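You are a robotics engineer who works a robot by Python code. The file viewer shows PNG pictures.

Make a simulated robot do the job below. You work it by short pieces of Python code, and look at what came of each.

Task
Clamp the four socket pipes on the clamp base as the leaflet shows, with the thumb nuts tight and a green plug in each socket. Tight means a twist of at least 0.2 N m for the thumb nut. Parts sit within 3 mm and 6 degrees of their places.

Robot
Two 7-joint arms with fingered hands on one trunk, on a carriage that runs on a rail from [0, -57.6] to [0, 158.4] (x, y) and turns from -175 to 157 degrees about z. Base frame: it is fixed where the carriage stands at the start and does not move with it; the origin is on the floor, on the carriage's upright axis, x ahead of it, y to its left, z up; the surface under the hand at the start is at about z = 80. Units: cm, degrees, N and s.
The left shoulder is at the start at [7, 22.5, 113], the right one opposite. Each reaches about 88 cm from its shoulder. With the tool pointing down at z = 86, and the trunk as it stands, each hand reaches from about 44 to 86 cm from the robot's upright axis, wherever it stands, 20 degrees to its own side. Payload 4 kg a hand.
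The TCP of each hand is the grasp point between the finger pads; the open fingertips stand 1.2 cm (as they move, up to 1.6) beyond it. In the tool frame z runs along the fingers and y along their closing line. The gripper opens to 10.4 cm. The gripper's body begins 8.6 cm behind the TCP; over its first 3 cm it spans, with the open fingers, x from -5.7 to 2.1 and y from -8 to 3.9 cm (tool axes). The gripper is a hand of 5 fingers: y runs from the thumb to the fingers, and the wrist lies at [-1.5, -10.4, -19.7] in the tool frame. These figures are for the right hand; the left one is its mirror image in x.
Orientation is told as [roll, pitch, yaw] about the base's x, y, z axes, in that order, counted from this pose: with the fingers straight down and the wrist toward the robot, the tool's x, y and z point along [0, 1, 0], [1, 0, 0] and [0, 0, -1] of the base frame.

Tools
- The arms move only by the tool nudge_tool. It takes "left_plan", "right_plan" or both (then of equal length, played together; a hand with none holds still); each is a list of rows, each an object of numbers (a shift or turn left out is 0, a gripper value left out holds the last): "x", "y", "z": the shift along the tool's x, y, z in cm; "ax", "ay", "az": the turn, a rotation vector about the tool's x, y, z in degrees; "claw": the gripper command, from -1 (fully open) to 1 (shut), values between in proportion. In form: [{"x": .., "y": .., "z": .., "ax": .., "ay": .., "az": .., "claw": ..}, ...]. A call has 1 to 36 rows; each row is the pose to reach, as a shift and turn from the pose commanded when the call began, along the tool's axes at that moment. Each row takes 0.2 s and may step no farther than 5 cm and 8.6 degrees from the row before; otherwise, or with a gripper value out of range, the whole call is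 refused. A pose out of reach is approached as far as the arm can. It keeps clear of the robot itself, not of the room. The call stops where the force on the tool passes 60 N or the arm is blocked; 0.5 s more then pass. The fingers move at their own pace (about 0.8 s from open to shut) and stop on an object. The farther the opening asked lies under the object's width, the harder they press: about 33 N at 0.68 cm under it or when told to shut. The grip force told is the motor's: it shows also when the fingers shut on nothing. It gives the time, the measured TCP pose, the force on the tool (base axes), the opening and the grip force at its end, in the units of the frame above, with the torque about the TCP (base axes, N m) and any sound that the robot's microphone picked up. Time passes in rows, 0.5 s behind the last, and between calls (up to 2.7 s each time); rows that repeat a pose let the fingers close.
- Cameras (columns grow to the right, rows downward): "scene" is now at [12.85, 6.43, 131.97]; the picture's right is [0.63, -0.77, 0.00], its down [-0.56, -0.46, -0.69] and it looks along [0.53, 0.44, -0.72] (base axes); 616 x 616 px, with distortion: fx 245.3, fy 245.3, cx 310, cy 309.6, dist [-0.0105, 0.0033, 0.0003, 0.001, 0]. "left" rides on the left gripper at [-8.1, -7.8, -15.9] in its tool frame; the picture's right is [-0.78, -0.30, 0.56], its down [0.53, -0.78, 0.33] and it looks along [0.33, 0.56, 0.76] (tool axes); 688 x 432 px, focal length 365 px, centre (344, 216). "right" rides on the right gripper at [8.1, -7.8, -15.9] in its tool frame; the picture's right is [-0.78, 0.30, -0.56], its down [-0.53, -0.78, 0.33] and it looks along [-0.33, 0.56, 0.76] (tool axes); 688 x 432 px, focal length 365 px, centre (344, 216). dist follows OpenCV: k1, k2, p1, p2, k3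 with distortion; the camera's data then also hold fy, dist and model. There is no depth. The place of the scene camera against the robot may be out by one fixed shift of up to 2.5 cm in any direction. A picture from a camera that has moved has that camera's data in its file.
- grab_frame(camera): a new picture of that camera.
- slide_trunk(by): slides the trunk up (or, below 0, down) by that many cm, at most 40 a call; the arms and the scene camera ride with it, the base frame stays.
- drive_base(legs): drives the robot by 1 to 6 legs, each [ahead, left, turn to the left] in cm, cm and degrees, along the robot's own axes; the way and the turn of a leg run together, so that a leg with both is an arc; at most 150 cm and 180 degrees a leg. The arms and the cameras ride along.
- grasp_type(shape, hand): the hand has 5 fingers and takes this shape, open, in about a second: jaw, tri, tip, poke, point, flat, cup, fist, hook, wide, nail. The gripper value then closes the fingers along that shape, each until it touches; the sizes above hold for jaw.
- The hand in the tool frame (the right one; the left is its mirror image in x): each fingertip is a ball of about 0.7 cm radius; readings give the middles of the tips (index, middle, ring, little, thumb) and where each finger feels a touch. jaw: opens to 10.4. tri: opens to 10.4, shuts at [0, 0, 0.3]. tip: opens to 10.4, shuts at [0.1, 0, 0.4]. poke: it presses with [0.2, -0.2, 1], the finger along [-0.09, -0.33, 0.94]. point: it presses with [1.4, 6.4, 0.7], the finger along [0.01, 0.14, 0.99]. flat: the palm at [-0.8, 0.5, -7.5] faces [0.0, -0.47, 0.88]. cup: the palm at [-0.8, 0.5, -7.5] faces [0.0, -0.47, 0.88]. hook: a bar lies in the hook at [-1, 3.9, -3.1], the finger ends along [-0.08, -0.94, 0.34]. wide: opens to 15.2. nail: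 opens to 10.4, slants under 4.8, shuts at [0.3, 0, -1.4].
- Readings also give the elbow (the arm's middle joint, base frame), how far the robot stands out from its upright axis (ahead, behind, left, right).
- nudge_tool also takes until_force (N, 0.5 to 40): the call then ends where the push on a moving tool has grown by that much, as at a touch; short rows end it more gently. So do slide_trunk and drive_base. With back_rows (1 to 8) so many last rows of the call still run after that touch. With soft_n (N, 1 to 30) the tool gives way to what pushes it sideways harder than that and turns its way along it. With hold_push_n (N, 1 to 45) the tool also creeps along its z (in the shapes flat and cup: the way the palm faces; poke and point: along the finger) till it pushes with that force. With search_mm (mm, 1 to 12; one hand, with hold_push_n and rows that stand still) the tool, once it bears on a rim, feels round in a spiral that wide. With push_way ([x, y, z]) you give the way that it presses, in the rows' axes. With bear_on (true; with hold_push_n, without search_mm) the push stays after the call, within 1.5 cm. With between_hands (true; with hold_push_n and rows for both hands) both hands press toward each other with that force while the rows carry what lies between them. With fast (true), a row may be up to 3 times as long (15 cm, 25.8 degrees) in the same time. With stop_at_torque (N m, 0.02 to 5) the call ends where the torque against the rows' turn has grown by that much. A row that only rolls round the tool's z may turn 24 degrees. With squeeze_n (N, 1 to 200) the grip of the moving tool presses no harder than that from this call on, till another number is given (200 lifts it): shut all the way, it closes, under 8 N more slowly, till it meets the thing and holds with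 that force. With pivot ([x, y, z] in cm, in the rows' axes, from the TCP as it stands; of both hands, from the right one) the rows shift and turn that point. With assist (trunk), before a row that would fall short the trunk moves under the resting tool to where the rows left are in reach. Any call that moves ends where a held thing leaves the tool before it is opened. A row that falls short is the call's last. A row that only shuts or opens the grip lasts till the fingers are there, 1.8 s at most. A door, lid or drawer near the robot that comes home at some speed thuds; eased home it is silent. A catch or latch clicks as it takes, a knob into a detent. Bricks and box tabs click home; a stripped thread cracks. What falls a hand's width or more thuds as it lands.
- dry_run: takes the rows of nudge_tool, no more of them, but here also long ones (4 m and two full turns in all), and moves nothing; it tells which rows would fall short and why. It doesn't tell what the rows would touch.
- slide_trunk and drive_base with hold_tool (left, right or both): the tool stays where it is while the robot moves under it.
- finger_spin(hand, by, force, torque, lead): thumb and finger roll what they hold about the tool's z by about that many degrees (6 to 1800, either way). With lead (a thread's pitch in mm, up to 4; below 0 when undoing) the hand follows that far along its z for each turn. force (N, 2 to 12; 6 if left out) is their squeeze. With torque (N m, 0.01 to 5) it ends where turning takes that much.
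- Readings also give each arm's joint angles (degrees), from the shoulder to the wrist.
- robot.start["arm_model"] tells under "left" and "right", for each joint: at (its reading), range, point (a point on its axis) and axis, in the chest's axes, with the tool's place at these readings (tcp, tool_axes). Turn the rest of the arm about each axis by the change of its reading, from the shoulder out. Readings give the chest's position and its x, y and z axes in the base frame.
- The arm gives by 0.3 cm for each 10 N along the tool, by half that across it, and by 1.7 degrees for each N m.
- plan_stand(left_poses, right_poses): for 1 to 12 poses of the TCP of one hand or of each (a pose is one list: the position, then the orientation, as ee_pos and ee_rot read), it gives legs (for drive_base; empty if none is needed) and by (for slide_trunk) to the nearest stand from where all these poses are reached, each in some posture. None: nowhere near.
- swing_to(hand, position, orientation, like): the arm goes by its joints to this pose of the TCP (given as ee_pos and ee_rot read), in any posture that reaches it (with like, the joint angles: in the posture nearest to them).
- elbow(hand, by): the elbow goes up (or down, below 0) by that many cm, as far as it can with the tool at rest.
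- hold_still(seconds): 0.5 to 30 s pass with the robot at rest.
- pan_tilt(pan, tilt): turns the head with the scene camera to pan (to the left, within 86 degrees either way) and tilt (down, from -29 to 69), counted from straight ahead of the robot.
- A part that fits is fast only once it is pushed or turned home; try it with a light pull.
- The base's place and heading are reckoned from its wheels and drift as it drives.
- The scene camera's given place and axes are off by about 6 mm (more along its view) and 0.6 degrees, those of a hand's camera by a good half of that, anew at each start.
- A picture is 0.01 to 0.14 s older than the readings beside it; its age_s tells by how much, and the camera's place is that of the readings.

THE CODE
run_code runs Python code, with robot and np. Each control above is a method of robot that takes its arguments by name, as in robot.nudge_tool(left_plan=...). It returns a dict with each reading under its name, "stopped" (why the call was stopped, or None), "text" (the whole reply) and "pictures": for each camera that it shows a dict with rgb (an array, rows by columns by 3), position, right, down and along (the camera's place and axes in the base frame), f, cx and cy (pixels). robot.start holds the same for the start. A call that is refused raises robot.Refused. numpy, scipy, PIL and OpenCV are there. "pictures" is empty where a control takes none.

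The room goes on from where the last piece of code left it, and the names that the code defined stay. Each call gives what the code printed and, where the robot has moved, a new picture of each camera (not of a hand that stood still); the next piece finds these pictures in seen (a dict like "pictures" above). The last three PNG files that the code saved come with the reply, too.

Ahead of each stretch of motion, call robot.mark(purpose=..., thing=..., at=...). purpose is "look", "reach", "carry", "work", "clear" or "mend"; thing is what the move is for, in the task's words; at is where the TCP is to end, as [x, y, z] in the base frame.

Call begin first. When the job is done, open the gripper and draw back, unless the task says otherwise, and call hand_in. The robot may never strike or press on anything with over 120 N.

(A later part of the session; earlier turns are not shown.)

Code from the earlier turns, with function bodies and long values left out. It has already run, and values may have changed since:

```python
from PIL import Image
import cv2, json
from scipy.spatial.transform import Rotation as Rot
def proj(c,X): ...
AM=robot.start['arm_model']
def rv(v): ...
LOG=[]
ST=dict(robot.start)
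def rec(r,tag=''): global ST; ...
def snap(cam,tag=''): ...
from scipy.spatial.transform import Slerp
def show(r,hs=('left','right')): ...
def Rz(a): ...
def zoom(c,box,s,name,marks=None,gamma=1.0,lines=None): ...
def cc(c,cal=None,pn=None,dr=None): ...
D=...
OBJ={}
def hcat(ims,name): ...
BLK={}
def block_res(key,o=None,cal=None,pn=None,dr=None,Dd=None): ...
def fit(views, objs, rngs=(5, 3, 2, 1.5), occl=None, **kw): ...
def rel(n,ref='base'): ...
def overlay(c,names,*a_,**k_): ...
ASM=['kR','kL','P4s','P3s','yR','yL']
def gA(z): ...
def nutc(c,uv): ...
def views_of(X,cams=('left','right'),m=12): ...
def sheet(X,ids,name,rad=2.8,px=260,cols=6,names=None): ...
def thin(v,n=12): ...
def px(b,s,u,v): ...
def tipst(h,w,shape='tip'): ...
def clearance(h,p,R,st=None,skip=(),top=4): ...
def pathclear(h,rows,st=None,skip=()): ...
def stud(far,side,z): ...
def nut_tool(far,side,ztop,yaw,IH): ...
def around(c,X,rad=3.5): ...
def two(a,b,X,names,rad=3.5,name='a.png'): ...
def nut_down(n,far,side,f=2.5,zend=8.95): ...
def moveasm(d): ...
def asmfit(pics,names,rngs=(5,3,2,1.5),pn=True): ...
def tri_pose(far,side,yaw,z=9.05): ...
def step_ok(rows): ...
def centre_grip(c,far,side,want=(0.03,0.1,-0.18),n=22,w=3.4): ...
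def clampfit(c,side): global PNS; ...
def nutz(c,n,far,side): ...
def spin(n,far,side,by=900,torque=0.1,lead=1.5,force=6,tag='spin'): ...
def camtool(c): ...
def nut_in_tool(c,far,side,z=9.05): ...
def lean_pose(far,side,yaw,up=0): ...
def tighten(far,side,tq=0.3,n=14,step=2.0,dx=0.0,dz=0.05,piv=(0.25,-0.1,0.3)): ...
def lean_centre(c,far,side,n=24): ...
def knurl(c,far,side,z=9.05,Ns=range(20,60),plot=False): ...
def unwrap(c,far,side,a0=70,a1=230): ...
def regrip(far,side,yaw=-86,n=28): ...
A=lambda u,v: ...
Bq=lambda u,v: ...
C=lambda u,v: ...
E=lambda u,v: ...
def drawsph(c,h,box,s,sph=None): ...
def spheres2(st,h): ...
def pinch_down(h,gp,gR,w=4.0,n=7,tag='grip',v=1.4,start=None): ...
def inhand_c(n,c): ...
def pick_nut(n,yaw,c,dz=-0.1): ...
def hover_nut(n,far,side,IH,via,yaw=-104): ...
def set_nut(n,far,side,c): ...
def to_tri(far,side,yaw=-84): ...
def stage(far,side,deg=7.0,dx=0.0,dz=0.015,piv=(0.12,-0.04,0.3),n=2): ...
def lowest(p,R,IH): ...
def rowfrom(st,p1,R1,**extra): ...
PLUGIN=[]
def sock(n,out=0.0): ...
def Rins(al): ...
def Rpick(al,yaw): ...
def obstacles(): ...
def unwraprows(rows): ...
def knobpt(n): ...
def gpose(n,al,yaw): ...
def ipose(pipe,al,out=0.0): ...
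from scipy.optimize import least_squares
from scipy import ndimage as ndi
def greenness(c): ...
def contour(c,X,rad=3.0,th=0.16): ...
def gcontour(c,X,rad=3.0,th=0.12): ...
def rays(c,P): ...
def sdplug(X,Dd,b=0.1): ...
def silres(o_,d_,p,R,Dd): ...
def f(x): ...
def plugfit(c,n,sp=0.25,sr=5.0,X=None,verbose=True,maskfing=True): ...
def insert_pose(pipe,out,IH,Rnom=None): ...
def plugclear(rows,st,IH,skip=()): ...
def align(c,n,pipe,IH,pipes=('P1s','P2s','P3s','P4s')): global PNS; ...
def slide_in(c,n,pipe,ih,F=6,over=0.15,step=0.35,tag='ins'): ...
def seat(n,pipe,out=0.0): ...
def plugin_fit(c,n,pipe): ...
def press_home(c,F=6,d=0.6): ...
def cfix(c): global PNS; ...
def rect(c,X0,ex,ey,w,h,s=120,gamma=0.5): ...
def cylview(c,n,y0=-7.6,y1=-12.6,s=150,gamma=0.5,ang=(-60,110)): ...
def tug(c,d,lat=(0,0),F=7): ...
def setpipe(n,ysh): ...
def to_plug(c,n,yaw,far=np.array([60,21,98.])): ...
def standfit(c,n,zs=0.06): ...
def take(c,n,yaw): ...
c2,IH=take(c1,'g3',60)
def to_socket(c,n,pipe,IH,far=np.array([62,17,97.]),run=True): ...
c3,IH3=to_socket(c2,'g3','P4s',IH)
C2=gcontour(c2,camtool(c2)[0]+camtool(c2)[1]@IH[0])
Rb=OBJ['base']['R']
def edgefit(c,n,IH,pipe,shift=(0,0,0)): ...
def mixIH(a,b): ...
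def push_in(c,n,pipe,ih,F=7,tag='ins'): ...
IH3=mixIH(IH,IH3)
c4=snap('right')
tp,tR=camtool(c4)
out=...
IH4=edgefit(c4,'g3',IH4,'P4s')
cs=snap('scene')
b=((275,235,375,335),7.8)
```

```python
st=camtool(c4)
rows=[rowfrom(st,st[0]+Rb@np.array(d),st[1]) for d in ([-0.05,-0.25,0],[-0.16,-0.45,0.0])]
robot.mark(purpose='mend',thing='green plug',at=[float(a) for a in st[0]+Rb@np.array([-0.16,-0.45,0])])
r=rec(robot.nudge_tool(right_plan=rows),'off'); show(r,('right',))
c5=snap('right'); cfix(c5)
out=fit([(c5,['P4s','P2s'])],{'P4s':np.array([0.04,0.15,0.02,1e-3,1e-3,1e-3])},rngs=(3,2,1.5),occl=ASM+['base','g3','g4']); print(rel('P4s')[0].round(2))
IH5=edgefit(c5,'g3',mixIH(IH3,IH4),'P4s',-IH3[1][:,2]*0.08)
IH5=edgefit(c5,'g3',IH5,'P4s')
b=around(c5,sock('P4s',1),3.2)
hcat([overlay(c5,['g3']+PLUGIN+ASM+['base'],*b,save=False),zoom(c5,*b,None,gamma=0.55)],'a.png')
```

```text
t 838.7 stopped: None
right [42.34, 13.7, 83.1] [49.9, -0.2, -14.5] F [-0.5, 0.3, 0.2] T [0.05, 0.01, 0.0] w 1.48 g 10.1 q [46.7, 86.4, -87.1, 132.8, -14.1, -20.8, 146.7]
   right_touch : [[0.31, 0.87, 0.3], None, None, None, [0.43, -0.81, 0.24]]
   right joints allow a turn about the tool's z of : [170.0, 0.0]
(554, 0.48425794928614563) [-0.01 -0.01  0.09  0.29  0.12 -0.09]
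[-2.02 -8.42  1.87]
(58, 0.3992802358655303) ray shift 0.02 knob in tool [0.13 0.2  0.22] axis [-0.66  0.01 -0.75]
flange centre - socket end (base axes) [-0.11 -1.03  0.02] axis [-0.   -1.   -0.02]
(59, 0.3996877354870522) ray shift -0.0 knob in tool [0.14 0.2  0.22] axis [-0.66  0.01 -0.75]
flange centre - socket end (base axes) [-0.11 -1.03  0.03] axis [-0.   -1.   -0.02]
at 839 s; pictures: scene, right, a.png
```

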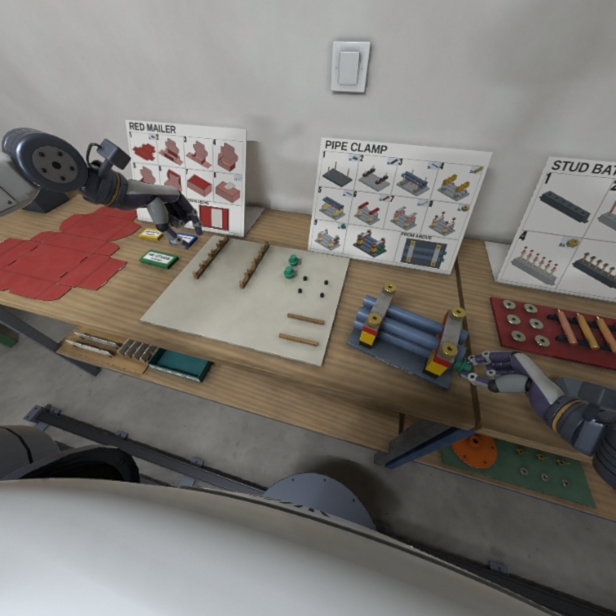

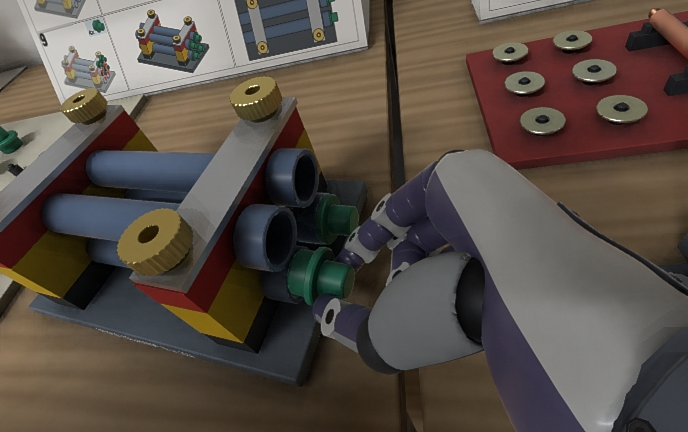

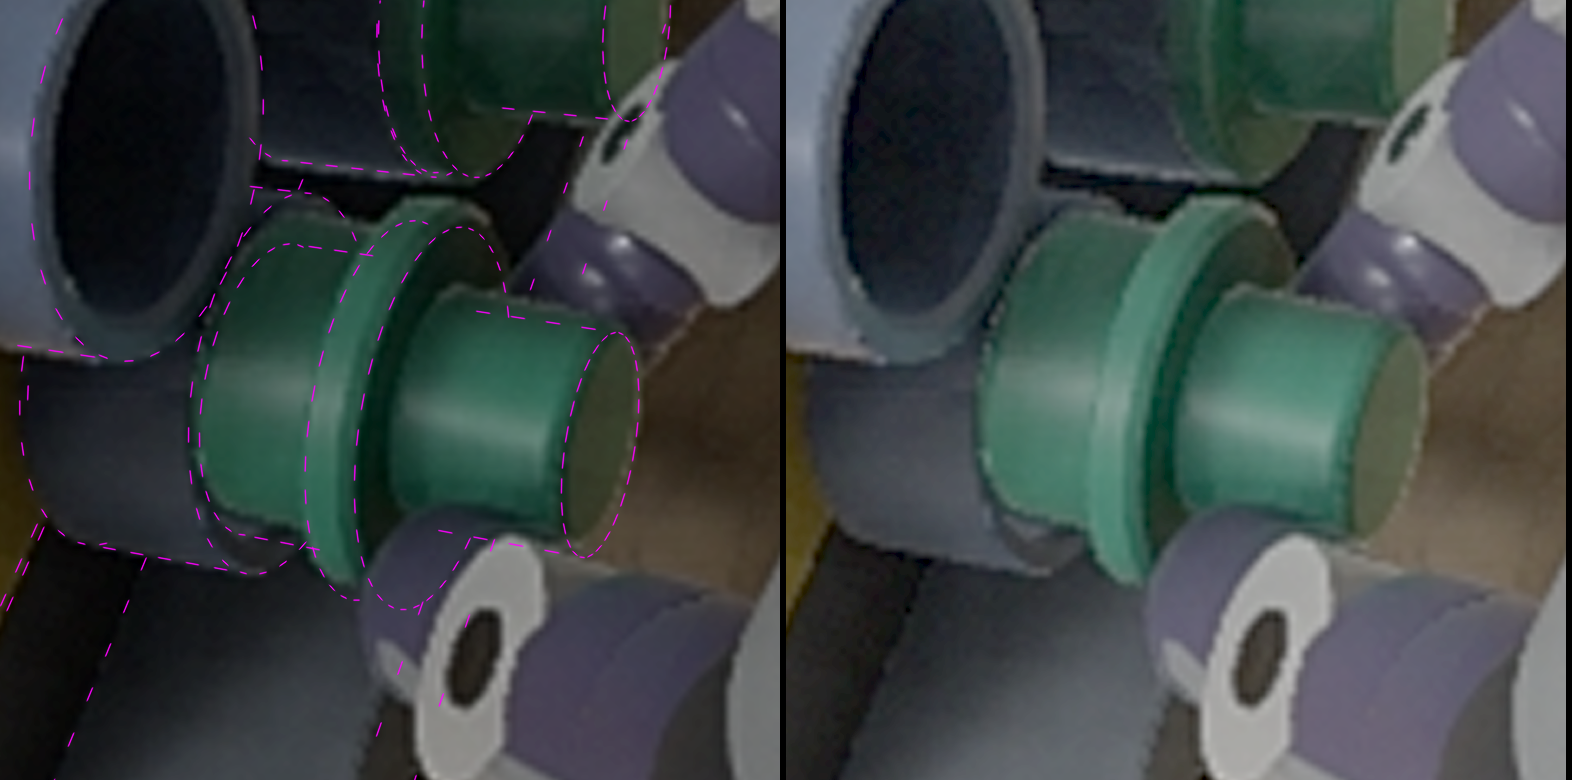

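```python
for c in (c2,c3,c4,c5): print(np.round(c['st']['right_fingertips'],2)[[0,4]].tolist(),c['st']['right_width'],c['st']['right_touch'],c['age_s'])
c5b=snap('right'); cfix(c5b)
b=((270,225,380,345),4.7)
hcat([zoom(c,*b,None,gamma=0.6,lines=[C2]) for c in (c3,c4,c5b)],'a.png')
```

```text
[[0.15, 1.31, 0.39], [0.0, -1.43, 0.19]] 1.58 [[0.31, 0.87, 0.29], None, None, None, [0.14, -0.87, 0.2]] 0.039
[[0.15, 1.31, 0.39], [0.1, -1.32, 0.33]] 1.4 [[0.32, 0.99, 0.26], None, None, None, [0.32, -0.82, 0.16]] 0.048
[[0.15, 1.31, 0.39], [0.07, -1.27, 0.26]] 1.41 [[0.25, 0.93, 0.3], None, None, None, [0.15, -0.78, 0.21]] 0.056
[[0.15, 1.31, 0.39], [0.34, -1.27, 0.23]] 1.48 [[0.31, 0.87, 0.3], None, None, None, [0.43, -0.81, 0.24]] 0.054
(556, 0.48026447656590954) [-0.01 -0.01  0.09  0.28  0.12 -0.09]
at 839 s; pictures: a.png
```

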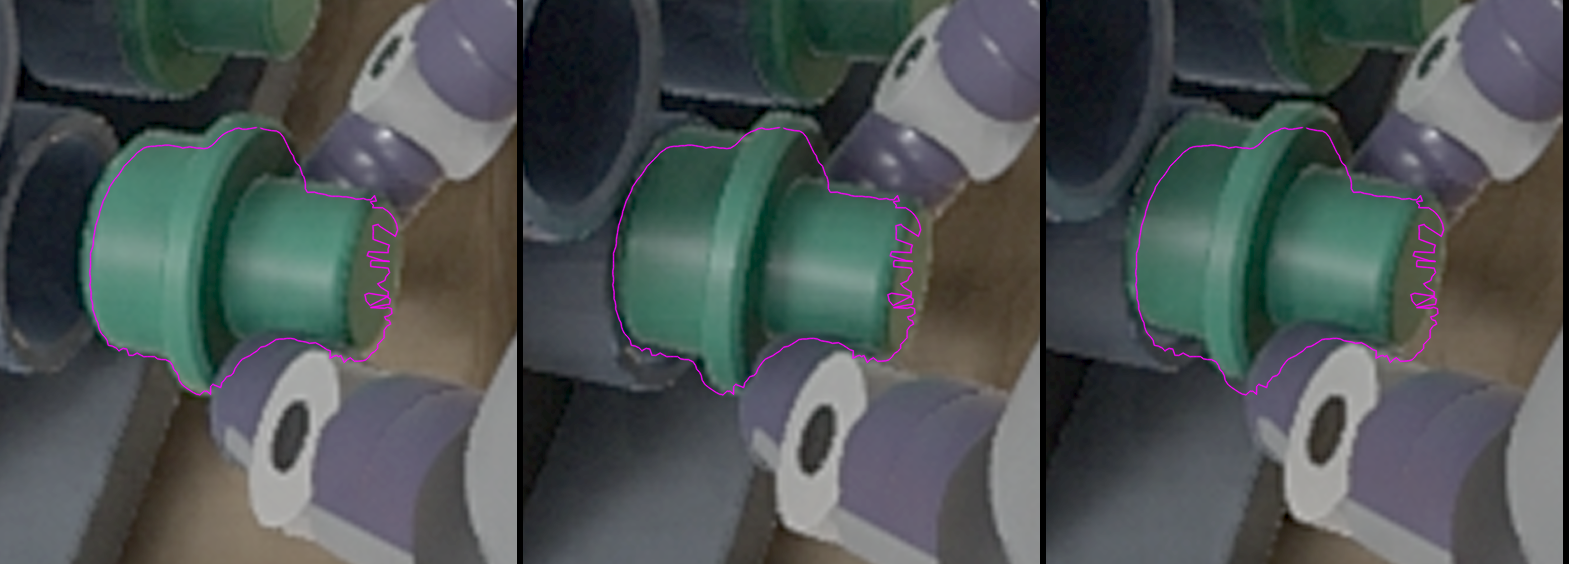

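```python
def multifit(c,n,IH,pipe,dtool=(0,0,0)):
    tp,tR=camtool(c); best=None; res=[]
    v=tp-cc(c)['position']; v/=np.linalg.norm(v); up=-cc(c)['down']
    for du in (-0.12,0,0.12,0.24):
        for yw in (-4,0,4):
            kp=tp+tR@(IH[0]+IH[1][:,2]*1.24+np.array(dtool))+up*du; R=rv(v*yw)@tR@IH[1]
            OBJ[n]=dict(OBJ[n],p=kp-R[:,2]*1.24,R=R); p0=OBJ[n]['p'].copy()
            out=fit([(c,[n])],{n:np.array([0.1,0.1,0.03,3,3,3])},rngs=(3,2,1.5),occl=[])
            rr=block_res((c['id'],n)); w=BLK[(c['id'],n)][3]; sc=float((w/(1+(rr/0.5)**2)).sum())
            d=OBJ[n]['p']-p0; OBJ[n]['p']=OBJ[n]['p']-v*(d@v)
            res.append((sc,dict(OBJ[n])))
    res.sort(key=lambda a:-a[0]); Rb=OBJ['base']['R']
    for sc,o in res[:4]: print(round(sc,1),'flange',(Rb.T@(o['p']-sock(pipe))).round(2),'tip',(Rb.T@(o['p']-o['R'][:,2]*1.1-sock(pipe))).round(2),'axis',(Rb.T@o['R'][:,2]).round(3))
    OBJ[n]=res[0][1]; ih=inhand_c(n,c); print('knob in tool',(ih[0]+ih[1][:,2]*1.24).round(2)); return ih
IH5=multifit(c5b,'g3',IH3,'P4s',(0.12,0,0))
b=around(c5b,sock('P4s',1),3.2)
hcat([overlay(c5b,['g3']+PLUGIN+ASM+['base'],*b,save=False),zoom(c5b,*b,None,gamma=0.55)],'a.png')
```

```text
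37.3 flange [ 0.02 -0.98  0.15] tip [0.06 0.12 0.15] axis [-0.04 -1.   -0.  ]
36.0 flange [ 0.05 -0.99  0.16] tip [0.11 0.11 0.17] axis [-0.06 -1.   -0.01]
35.0 flange [ 0.02 -0.99  0.17] tip [0.06 0.11 0.18] axis [-0.03 -1.   -0.01]
33.7 flange [ 0.   -0.96  0.12] tip [0.07 0.14 0.14] axis [-0.06 -1.   -0.02]
knob in tool [0.28 0.29 0.17]
at 839 s; pictures: a.png
```

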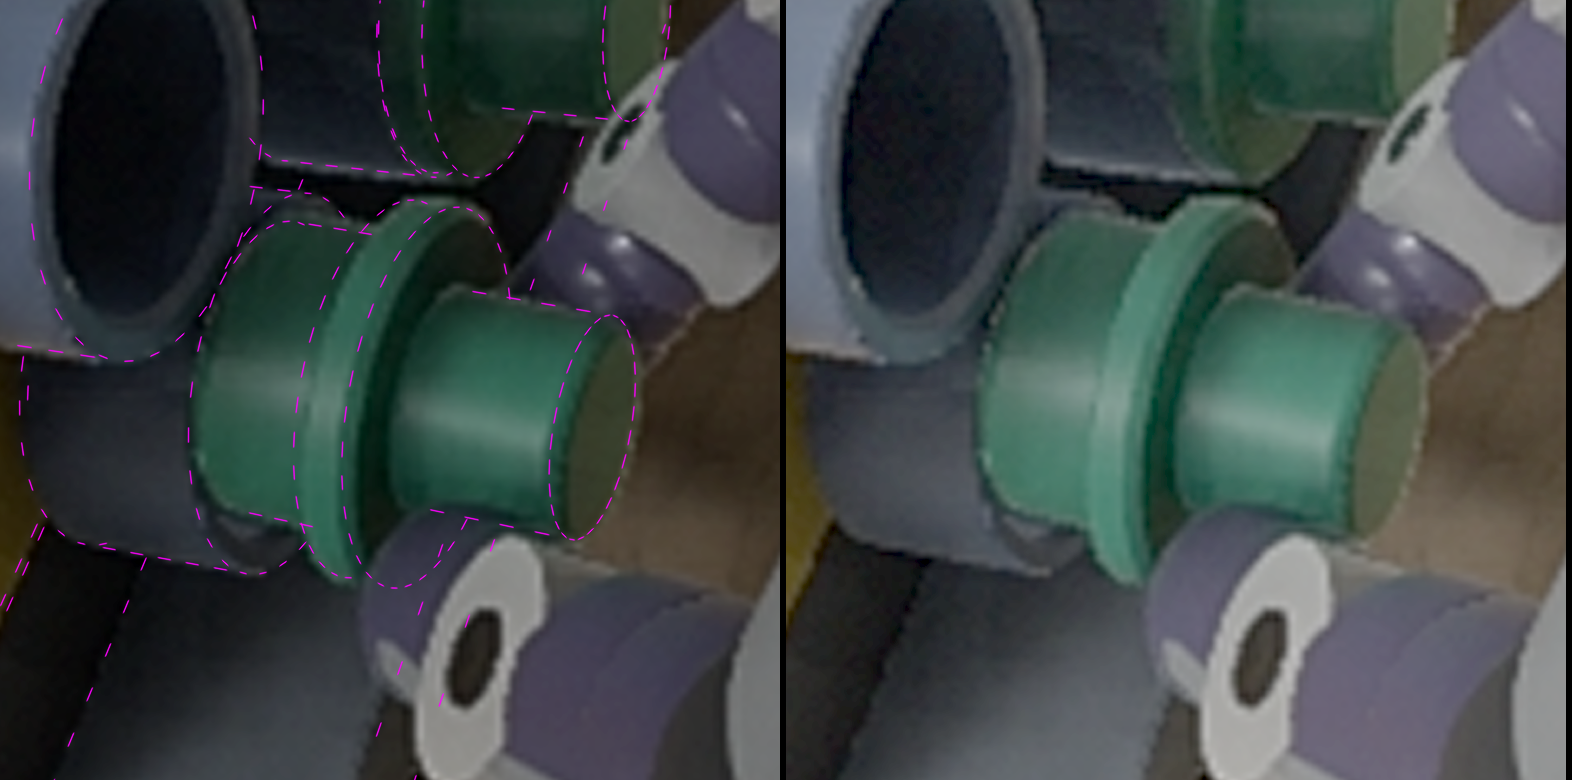

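```python
def push_in2(c,n,pipe,ih,F=7,back=0.25,bias=(0,0),tag='ins',purpose='work'):
    st=camtool(c); Rb=OBJ['base']['R']; b=-Rb[:,1]; d0=(st[0]+st[1]@ih[0]-sock(pipe))@b
    _,R=insert_pose(pipe,0,ih,st[1]); over=(-8.38-rel(pipe)[0][1])+0.8; off=Rb@np.array([bias[0],0,bias[1]])
    d1=d0+back
    outs=np.r_[[d1] if back else [],np.linspace(d1,0.1,int(np.ceil(d1/0.3))+1)[1:],np.linspace(0.1,-over,int(np.ceil((over+0.1)/0.16))+1)[1:]]
    rows=[rowfrom(st,sock(pipe)+off+b*o-R@ih[0],R) for o in outs]
    t=robot.dry_run(right_plan=rows)['text']; assert t.startswith('every'),t
    robot.mark(purpose=purpose,thing='green plug',at=[float(a) for a in sock(pipe)-R@ih[0]])
    r=rec(robot.nudge_tool(right_plan=rows,until_force=F),tag); print(len(rows),'rows',end=' '); show(r,('right',)); print('F in base axes',(Rb.T@r['right_wrist_force']).round(1))
    return r
r=push_in2(c5b,'g3','P4s',IH5,bias=(-0.03,0))
c6=snap('right'); cfix(c6); tp,tR=camtool(c6); print('by hand',(Rb.T@(tp+tR@IH5[0]-OBJ['base']['p'])).round(2),np.round(ST['right_fingertips'],2)[[0,4]].tolist())
b=around(c6,sock('P4s',1),3.2)
hcat([np.vstack([cylview(c,'P4s',ang=(-10,130)) for c in(c3,c5b,c6)]),zoom(c6,*b,None,gamma=0.55)],'a.png')
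```

```text
12 rows t 840.6 stopped: stopped in row 7 (right hand): the force on the tool changed by as much as was asked; the commanded pose now lies on the row's line, as far along as the tool got
right [42.65, 13.9, 83.01] [49.9, -0.1, -12.7] F [-0.3, -3.9, -0.9] T [0.0, -0.02, -0.02] w 1.4 g 9.6 q [47.2, 85.6, -86.9, 131.5, -11.7, -18.8, 143.8]
   right_touch : [[0.14, 0.93, 0.3], None, None, None, [0.19, -0.81, 0.19]]
   right joints allow a turn about the tool's z of : [130.0, 0.0]
   stopped in row 7 (right hand) : the force on the tool changed by as much as was asked; the commanded pose now lies on the row's line, as far along as the tool got
F in base axes [ 0.6 -3.9 -0.9]
(549, 0.5094203994660781) [ 0.1   0.2  -0.12  0.07  0.22 -0.05]
by hand [ -1.91 -10.6    1.78] [[0.15, 1.31, 0.39], [-0.01, -1.19, 0.21]]
at 841 s; pictures: scene, right, a.png
```

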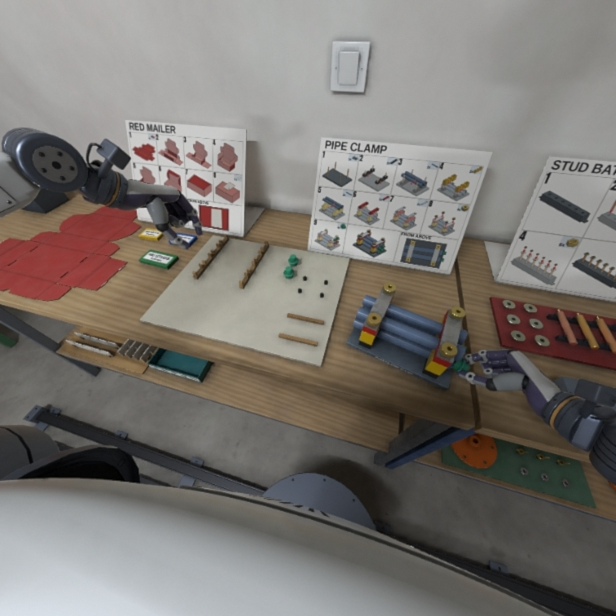

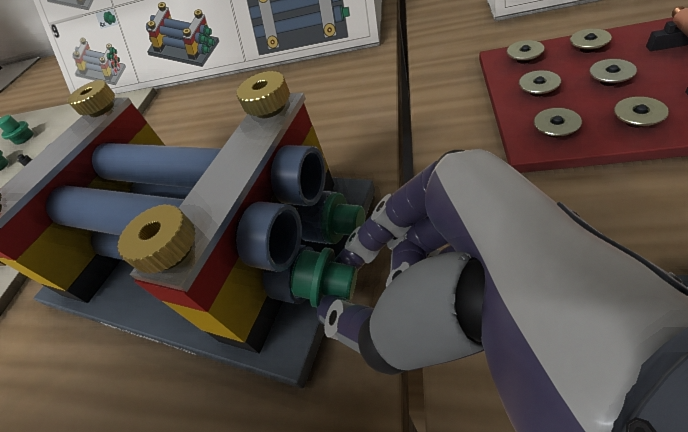

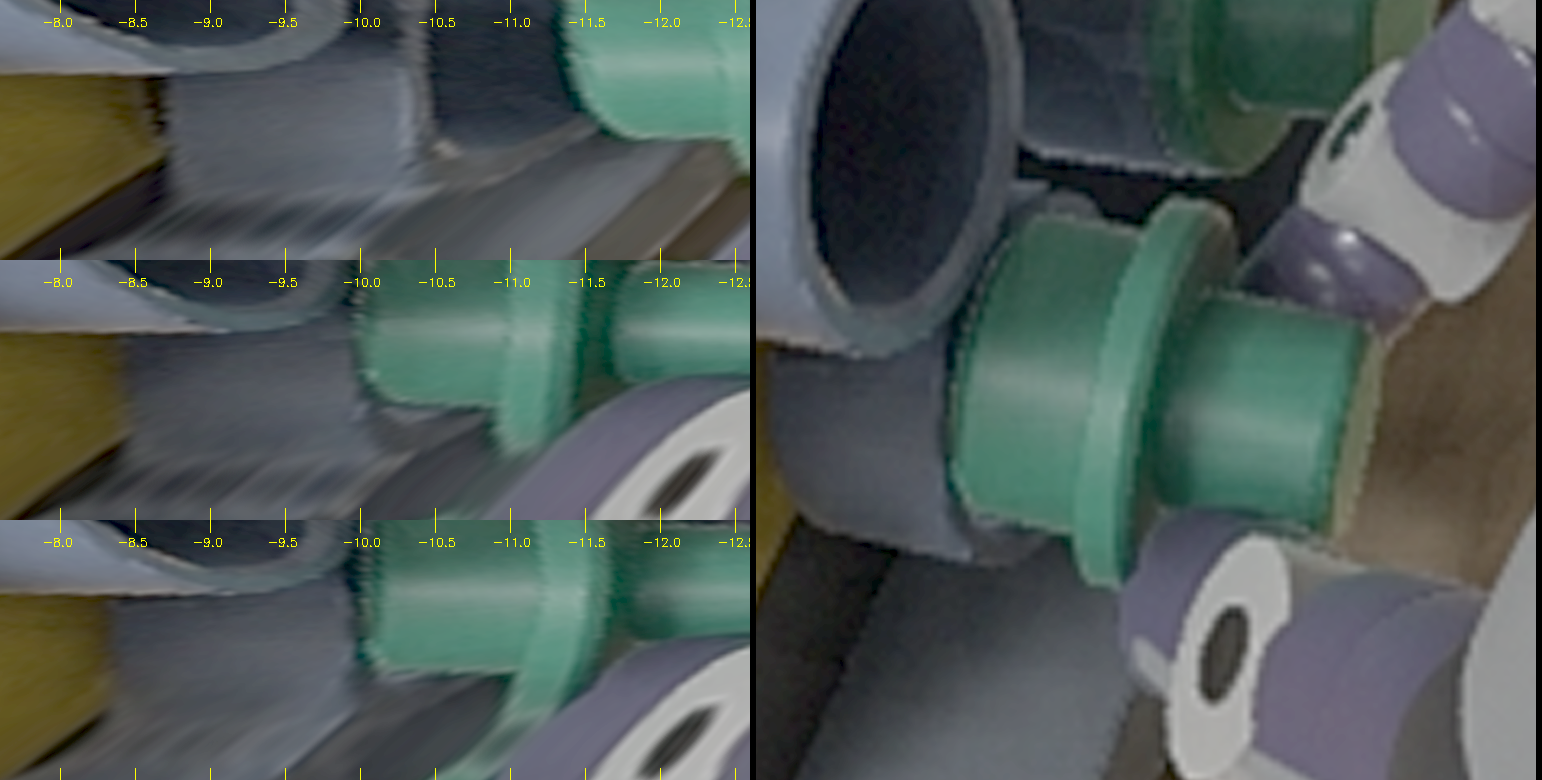

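```python
ids=[c['id'] for c in LOG if c['cam']=='right' and c['id']>230]; print([(i,np.round(LOG[i]['st']['right_ee_pos'],1).tolist()) for i in ids])
g4c=[LOG[i] for i in ids if np.allclose(LOG[i]['st']['right_ee_pos'],[46.12,11.36,83.3],atol=0.01)][0]
b=((280,235,370,325),4.3)
Cg=gcontour(g4c,camtool(g4c)[0]+camtool(g4c)[1]@np.array([0.86,0.17,1.17]))
hcat([zoom(c,*b,None,gamma=0.6,lines=[Cg]) for c in (g4c,c3,c5b,c6)],'a.png')
def lin(c): return (c['rgb'].astype(float)/255)**2.2
def width_at(c,p,dirv,L=45):
    # extent of the green body along an image line, half-way points of G-R in linear light
    im=lin(c); d=im[...,1]-im[...,0]; s=np.arange(-L,L,0.1); Q=np.array(p)+s[:,None]*np.array(dirv)/np.linalg.norm(dirv)
    return s,ndi.map_coordinates(d,[Q[:,1],Q[:,0]],order=1)
import matplotlib
```

```text
[(232, [51.0, 2.0, 99.1]), (233, [51.0, 2.0, 99.1]), (235, [67.3, 34.7, 86.6]), (236, [67.4, 34.0, 82.6]), (237, [46.1, 11.4, 83.3]), (238, [46.6, 13.8, 83.3]), (239, [46.8, 13.9, 83.1]), (240, [46.6, 13.9, 83.2]), (241, [46.5, 13.5, 83.0]), (242, [46.5, 13.6, 83.2]), (243, [46.6, 13.6, 83.2]), (244, [64.2, 47.1, 86.7]), (245, [65.3, 46.3, 83.5]), (246, [42.2, 12.4, 83.4]), (247, [42.6, 13.9, 83.2]), (249, [42.3, 13.7, 83.1]), (250, [42.3, 13.7, 83.1]), (251, [42.6, 13.9, 83.0])]
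Traceback (most recent call last):
  File "code218", line 11, in <module>
    import matplotlib
ModuleNotFoundError: No module named 'matplotlib'
at 841 s; pictures: a.png
```

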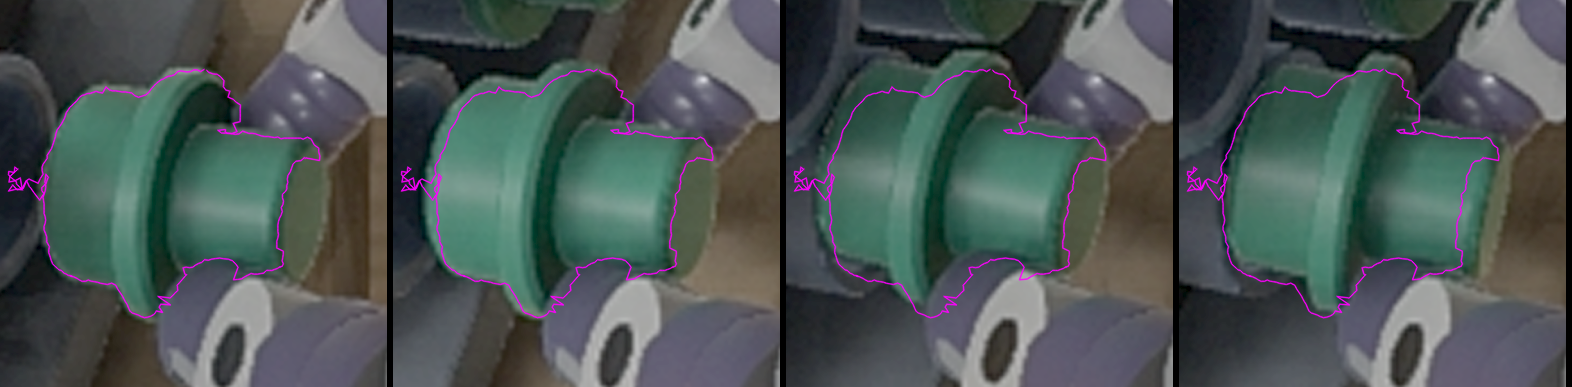

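```python
def prof(c,p,dirv,L=42,wid=2):
    im=c['rgb'].astype(float); dv=np.array(dirv,float)/np.linalg.norm(dirv); nv=np.array([dv[1],-dv[0]]); s=np.arange(-L,L,0.1); out=[]
    for ch in range(3):
        out.append(np.mean([ndi.map_coordinates(im[...,ch],[(np.array(p)+s[:,None]*dv+nv*o)[:,1],(np.array(p)+s[:,None]*dv+nv*o)[:,0]],order=3) for o in np.linspace(-wid,wid,5)],0))
    return s,np.array(out)
ims=[]
for c,p in ((LOG[236],(303,278)),(g4c,(303,278)),(c2,(302,278)),(c3,(301,277)),(c5b,(301,274)),(c6,(305,275))):
    s_,v=prof(c,p,(-0.17,1)); d=v[1]-v[0]; g=np.gradient(d); G=np.gradient(v[1])
    m1=(s_>-28)&(s_<-18); m2=(s_>18)&(s_<28)
    a=s_[m1][g[m1].argmax()]; b_=s_[m2][g[m2].argmin()]; a2=s_[m1][np.abs(G[m1]).argmax()]; b2=s_[m2][np.abs(G[m2]).argmax()]
    print(c['id'],'G-R',round(a,1),round(b_,1),round(b_-a,1),' G',round(a2,1),round(b2,1),round(b2-a2,1))
    im=np.full((220,840,3),255,np.uint8)
    for ch,col in enumerate([(255,0,0),(0,160,0),(0,0,255)]): cv2.polylines(im,[np.c_[np.arange(840),219-v[ch]].astype(np.int32)],False,col,1,cv2.LINE_AA)
    for x in range(-40,41,5): cv2.line(im,(420+x*10,210),(420+x*10,220),(0,0,0)); cv2.putText(im,str(x),(410+x*10,205),0,0.35,(0,0,0))
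    ims.append(im)
Image.fromarray(np.vstack([np.hstack(ims[i:i+2]) for i in (0,2,4)])).save('a.png')
```

```text
236 G-R -23.5 21.9 45.4  G -23.1 22.7 45.8
237 G-R -22.7 22.0 44.7  G -23.9 22.5 46.4
245 G-R -22.8 22.4 45.2  G -23.0 22.7 45.7
246 G-R -23.9 21.9 45.8  G -24.8 22.2 47.0
250 G-R -25.1 21.3 46.4  G -28.0 21.4 49.4
251 G-R -24.4 22.1 46.5  G -25.6 22.5 48.1
at 841 s; pictures: a.png
```

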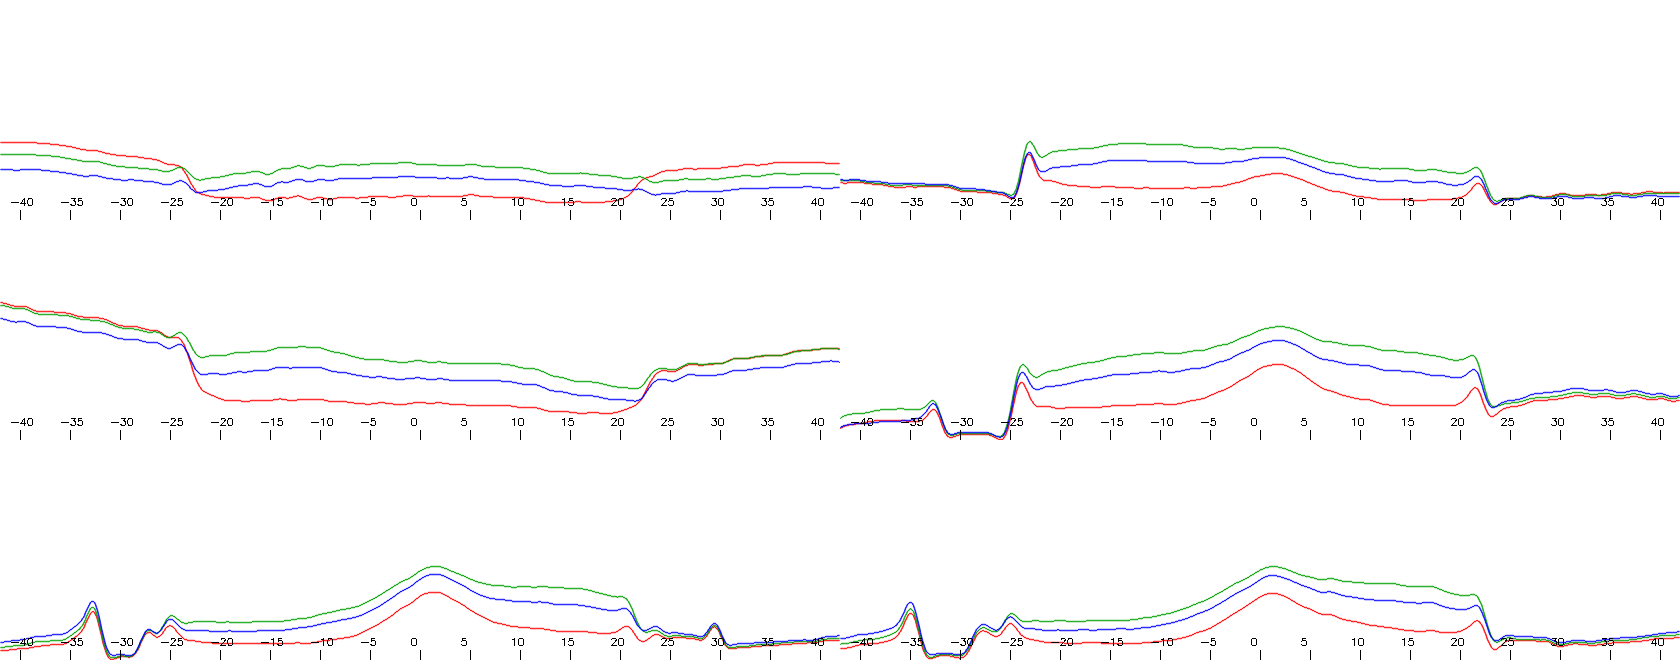

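```python
st=camtool(c6)
rows=[rowfrom(st,st[0]+Rb@np.array(d),st[1]) for d in ([0,-0.35,0],[0,-0.7,-0.08],[0,-0.95,-0.2])]
robot.mark(purpose='mend',thing='green plug',at=[float(a) for a in st[0]+Rb@np.array([0,-0.95,-0.2])])
r=rec(robot.nudge_tool(right_plan=rows),'off'); show(r,('right',))
c7=snap('right'); cfix(c7); print(np.round(ST['right_fingertips'],2)[[0,4]].tolist())
out=fit([(c7,['P4s','P2s'])],{'P4s':np.array([0.04,0.15,0.02,1e-3,1e-3,1e-3])},rngs=(3,2,1.5),occl=ASM+['base','g3','g4']); print(rel('P4s')[0].round(2))
b=((260,225,370,335),7)
hcat([zoom(c,*b,None,gamma=0.6) for c in (g4c,c7)],'a.png')
```

```text
t 841.6 stopped: None
right [42.22, 13.33, 82.87] [50.0, -0.1, -12.6] F [-0.1, -0.8, -0.1] T [-0.01, 0.04, 0.0] w 1.34 g 10.3 q [46.0, 86.8, -86.4, 131.0, -15.1, -17.1, 146.8]
   right_touch : [[0.32, 0.95, 0.3], None, None, None, [0.37, -0.86, 0.2]]
   right joints allow a turn about the tool's z of : [130.0, 0.0]
(565, 0.49941581745287245) [ 0.01  0.05 -0.    0.15  0.09 -0.04]
[[0.15, 1.31, 0.39], [0.24, -1.32, 0.28]]
[-2.02 -8.43  1.87]
at 842 s; pictures: scene, right, a.png
```

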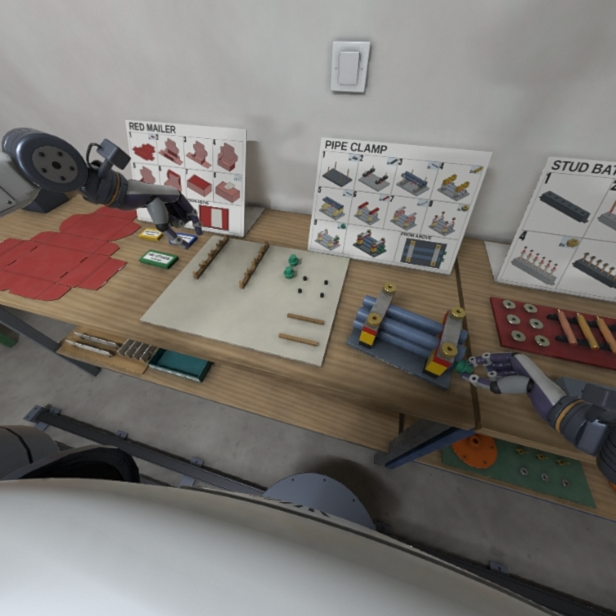

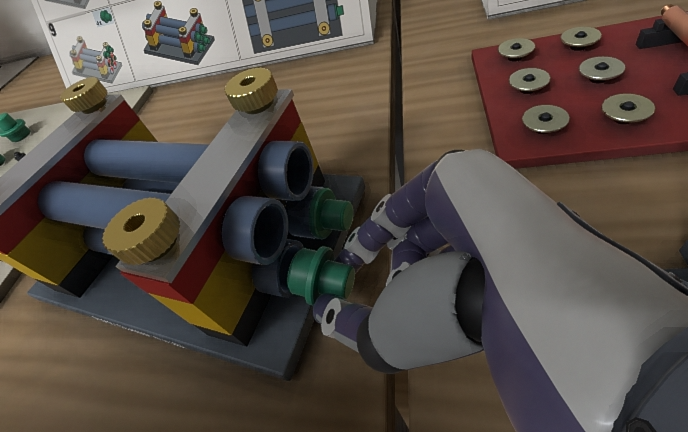

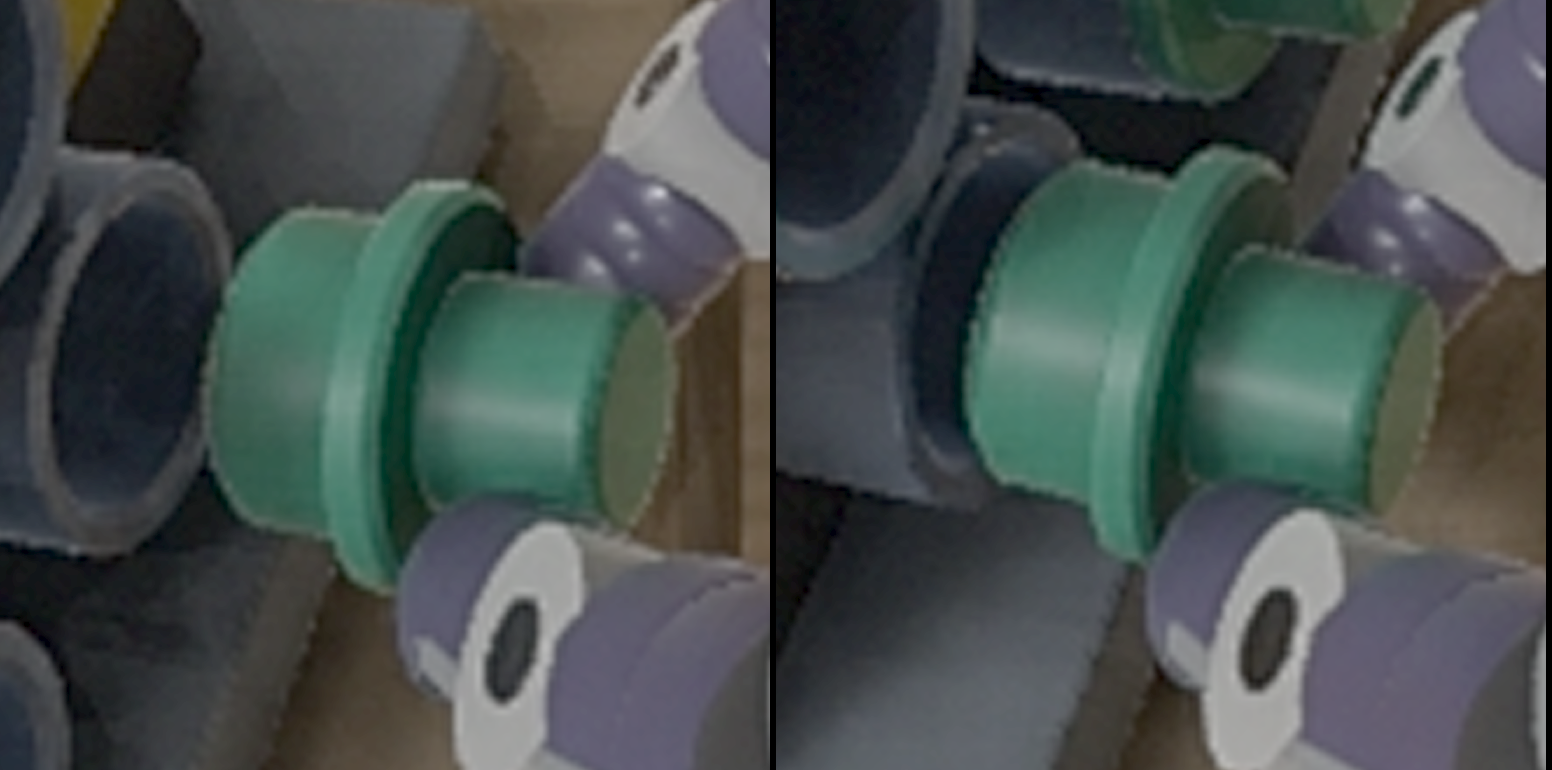

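```python
def modelsil(c,p,R,N=160):
    k=cc(c); uv=proj(k,p+R[:,2]*0.3); r_=2.6*c['f']/np.linalg.norm(p-k['position'])
    g=np.linspace(-r_,r_,90); P=np.stack(np.meshgrid(uv[0]+g,uv[1]+g),-1).reshape(-1,2); o_,d_=rays(c,P)
    t0=d_@(p-o_); X=o_+(t0[:,None]+np.linspace(-2.2,2.2,70))[...,None]*d_[:,None]; S=sdplug((X-p)@R,D).min(1).reshape(90,90)
    S4=cv2.resize(S.astype(np.float32),None,fx=4,fy=4,interpolation=cv2.INTER_LINEAR)
    cs_,_=cv2.findContours((S4<0).astype(np.uint8),cv2.RETR_EXTERNAL,cv2.CHAIN_APPROX_NONE); Q=max(cs_,key=len)[:,0,:].astype(float)
    Q=ndi.gaussian_filter1d(Q,2,axis=0,mode='wrap'); t=np.roll(Q,-2,0)-np.roll(Q,2,0); n=np.c_[-t[:,1],t[:,0]]; n/=np.linalg.norm(n,axis=1)[:,None]
    if np.mean(np.sum(n*(Q-Q.mean(0)),1))<0: n=-n
    Q=((Q+0.5)/4-0.5)*(g[1]-g[0])+g[0]+uv; i=np.linspace(0,len(Q)-1,N).astype(int); return Q[i],n[i]
def densefit(c,n,sp=0.5,sr=10,rg=(5,3,2,1.5),draw=None):
    o0=dict(OBJ[n]); im=c['rgb'].astype(float); G=ndi.gaussian_filter(im[...,1],0.4); GR=ndi.gaussian_filter(im[...,1]-0.5*im[...,0]-0.5*im[...,2],0.8)
    mk=lambda x:(o0['p']+x[:3],o0['R']@rv([x[3],x[4],0])); sc=np.array([0.1,0.1,0.1,2,2]); x=np.zeros(5)
    tp,tR=camtool(c); tips=np.array(c['st'][c['cam']+'_fingertips'])[[0,4]]@tR.T+tp
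    for r_ in rg:
        Q,nn=modelsil(c,*mk(x)); s=np.arange(-r_,r_+0.01,0.1); Z=Q[:,None]+s[None,:,None]*nn[:,None]
        smp=lambda A,Z:ndi.map_coordinates(A,[Z[...,1],Z[...,0]],order=3,mode='nearest')
        if r_>=3: g=-np.gradient(smp(GR,Z),axis=1)*10
        else: g=-np.gradient(smp(G,Z),axis=1)*10
        j=g.argmax(1); P=Q+s[j][:,None]*nn; ok=(g.max(1)>(2 if r_>=3 else 7))&(j>0)&(j<len(s)-1); ro=rays(c,P)
        v=tips[1]-ro[0]; ok&=np.linalg.norm(v-(ro[1]@v)[:,None]*ro[1],axis=1)>1.05
        f=lambda y:np.r_[silres(ro[0],ro[1][ok],*mk((y-10)*sc),D)*0.5,(y-10)[:3]*0.1/sp*0.3,(y-10)[3:]*2/sr*0.3]
        s_=least_squares(f,x/sc+10,loss='cauchy',f_scale=0.3 if r_>=3 else 0.2,diff_step=2e-3); x=(s_.x-10)*sc
    OBJ[n]=dict(o0,p=mk(x)[0],R=mk(x)[1]); sd=np.sqrt(np.diag(np.linalg.inv(s_.jac.T@s_.jac)))*0.25*sc
    ih=inhand_c(n,c); print(n,'n',ok.sum(),'med',np.median(np.abs(s_.fun[:-5])*2).round(2),'sd',sd.round(2),'knob in tool',(ih[0]+ih[1][:,2]*1.24).round(2),'stub tip',(ih[0]-ih[1][:,2]*1.1).round(2),'axis',ih[1][:,2].round(3))
    return ih,zoom(c,(260,225,370,335),7,None,gamma=0.6,lines=[modelsil(c,OBJ[n]['p'],OBJ[n]['R'])[0]],marks=P[ok][::2])
def fromhand(c,n,ih): tp,tR=camtool(c); OBJ[n]=dict(OBJ['g3'],p=tp+tR@ih[0],R=tR@ih[1])
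IHref=(np.array([0.08,0.21,0.22])-1.24*np.array([-0.63,0.03,-0.776]),IH[1])
fromhand(g4c,'tmp',IHref); ihA,imA=densefit(g4c,'tmp')
fromhand(c3,'tmp',IH3); ihB,imB=densefit(c3,'tmp')
fromhand(c7,'g3',IH5); ihC,imC=densefit(c7,'g3'); ihC,imC=densefit(c7,'g3')
del OBJ['tmp']; hcat([imA,imC],'a.png')
o=OBJ['g3']; print('flange',(Rb.T@(o['p']-sock('P4s'))).round(2),'tip',(Rb.T@(o['p']-o['R'][:,2]*1.1-sock('P4s'))).round(2),'axis',(Rb.T@o['R'][:,2]).round(3))
```

```text
tmp n 115 med 0.2 sd [0.03 0.01 0.05 0.37 0.95] knob in tool [ 0.28 -0.01 -0.27] stub tip [ 1.75 -0.05  1.55] axis [-0.63  0.02 -0.78]
tmp n 110 med 0.18 sd [0.03 0.02 0.05 0.39 0.9 ] knob in tool [ 0.46 -0.08 -0.46] stub tip [ 1.9  -0.08  1.39] axis [-0.62 -0.   -0.79]
g3 n 113 med 0.2 sd [0.04 0.02 0.06 0.38 0.95] knob in tool [ 0.52 -0.05 -0.51] stub tip [2.18 0.03 1.13] axis [-0.71 -0.04 -0.7 ]
g3 n 114 med 0.21 sd [0.04 0.02 0.06 0.4  1.01] knob in tool [ 0.52 -0.06 -0.52] stub tip [2.18 0.03 1.12] axis [-0.71 -0.04 -0.7 ]
flange [-0.33 -1.77  0.46] tip [-0.31 -0.67  0.56] axis [-0.01 -0.99 -0.09]
at 842 s; pictures: a.png
```

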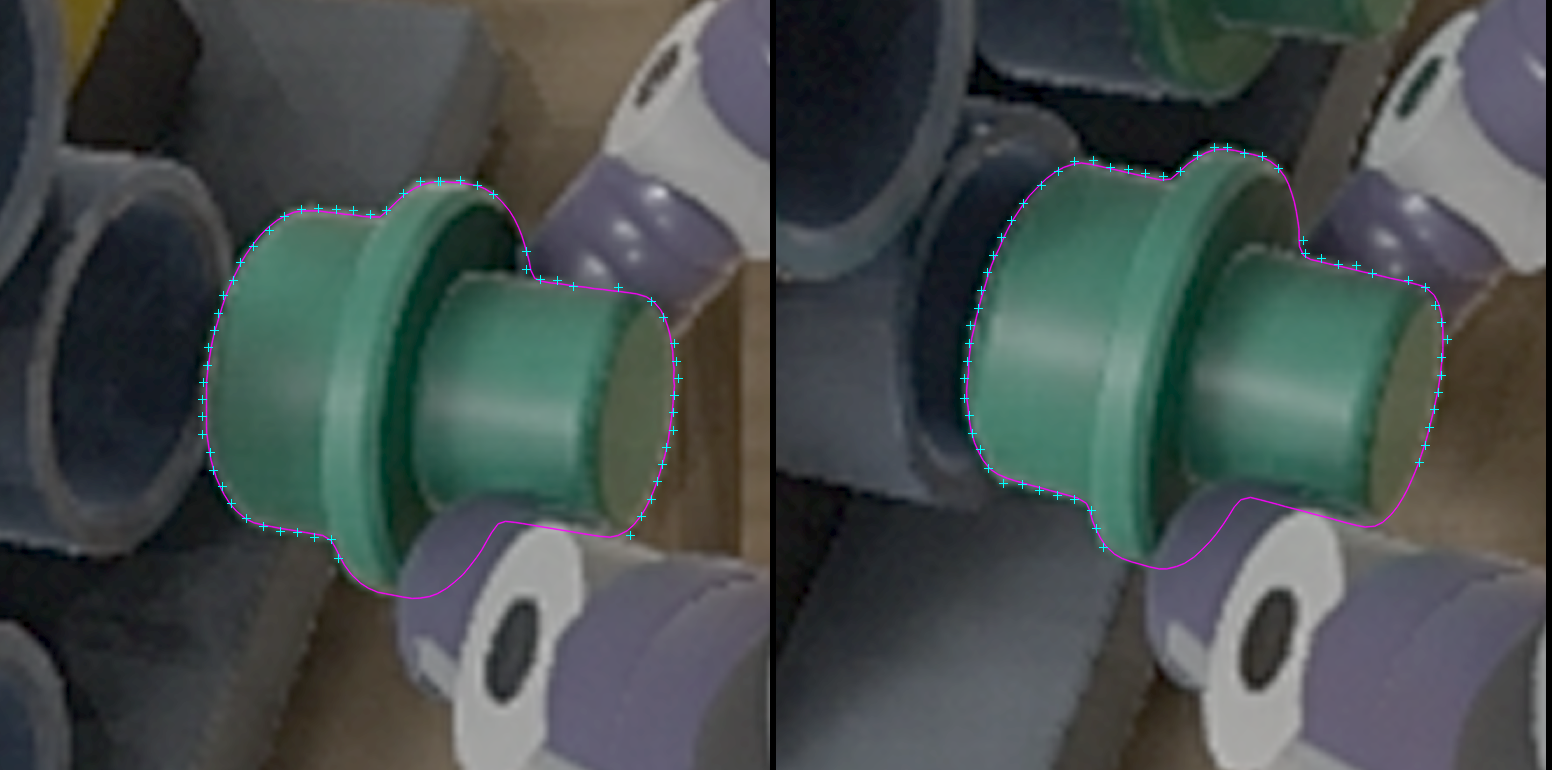

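```python
for i in (237,238,239,240,241,242):
    c=LOG[i]; tp,tR=camtool(c); print(i,(Rb.T@(tp-OBJ['base']['p'])).round(2),c['st']['right_wrist_force'],np.round(c['st']['right_fingertips'],2)[[0,4]].tolist())
tp,tR=camtool(LOG[242]); print('seated knob in tool',(tR.T@(knobpt('g4')-tp)).round(2))
v=np.array([-8.1,7.8,15.9]); v/=np.linalg.norm(v)
print('along ray: seated',round((tR.T@(knobpt('g4')-tp))@v,2),'dense g4',round((ihA[0]+ihA[1][:,2]*1.24)@v,2),'assumed',round(np.array([0.08,0.21,0.22])@v,2))
```

```text
237 [  1.92 -13.89   2.02] [0.4, -0.1, 0.0] [[0.07, 1.41, 0.38], [0.05, -1.27, 0.3]]
238 [  1.92 -11.4    1.84] [-1.2, -1.3, -1.2] [[-0.02, 1.42, 0.38], [0.05, -1.27, 0.3]]
239 [  1.96 -11.19   1.75] [-2.5, -2.2, -2.3] [[-0.02, 1.42, 0.38], [0.05, -1.27, 0.3]]
240 [  1.91 -11.26   1.8 ] [0.4, 0.2, -3.1] [[-0.02, 1.42, 0.38], [0.05, -1.27, 0.3]]
241 [  1.9  -11.68   1.75] [0.2, 0.1, -0.9] [[0.1, 1.4, 0.4], [0.05, -1.27, 0.3]]
242 [  1.91 -11.45   1.75] [-0.4, -0.2, -0.2] [[0.1, 1.4, 0.4], [0.05, -1.27, 0.3]]
seated knob in tool [ 0.16  0.1  -0.02]
along ray: seated -0.04 dense g4 -0.34 assumed 0.23
at 842 s; pictures: none, as the robot has not moved
```

```python
def debias(ih,b=0.33): return ih[0]+v*b,ih[1]
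IH7=debias(ihC)
r=push_in2(c7,'g3','P4s',IH7,back=0.001)
c8=snap('right'); cfix(c8); tp,tR=camtool(c8); print('by hand',(Rb.T@(tp+tR@IH7[0]-OBJ['base']['p'])).round(2),np.round(ST['right_fingertips'],2)[[0,4]].tolist())
b=around(c8,sock('P4s',1),3.2)
hcat([np.vstack([cylview(c,'P4s',ang=(-10,130)) for c in(c3,c7,c8)]),zoom(c8,*b,None,gamma=0.55)],'a.png')
```

```text
13 rows t 844.7 stopped: stopped in row 13 (right hand): the force on the tool changed by as much as was asked; the commanded pose now lies on the row's line, as far along as the tool got
right [43.02, 14.81, 82.75] [43.9, 0.1, -12.0] F [-0.9, -3.0, 0.1] T [0.02, 0.02, -0.04] w 1.44 g 9.8 q [51.0, 83.0, -87.4, 133.2, 6.1, -25.8, 124.7]
   right_touch : [[0.3, 0.88, 0.32], None, None, None, [0.31, -0.79, 0.12]]
   right joints allow a turn about the tool's z of : [110.0, -10.0]
   heard : snap
   stopped in row 13 (right hand) : the force on the tool changed by as much as was asked; the commanded pose now lies on the row's line, as far along as the tool got
F in base axes [-0.2 -3.1  0.1]
(516, 0.42010387711188135) [ 0.06  0.06  0.03  0.14  0.1  -0.1 ]
by hand [-1.95 -9.83  1.8 ] [[0.06, 1.22, 0.43], [0.05, -1.27, 0.19]]
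at 845 s; pictures: scene, right, a.png
```

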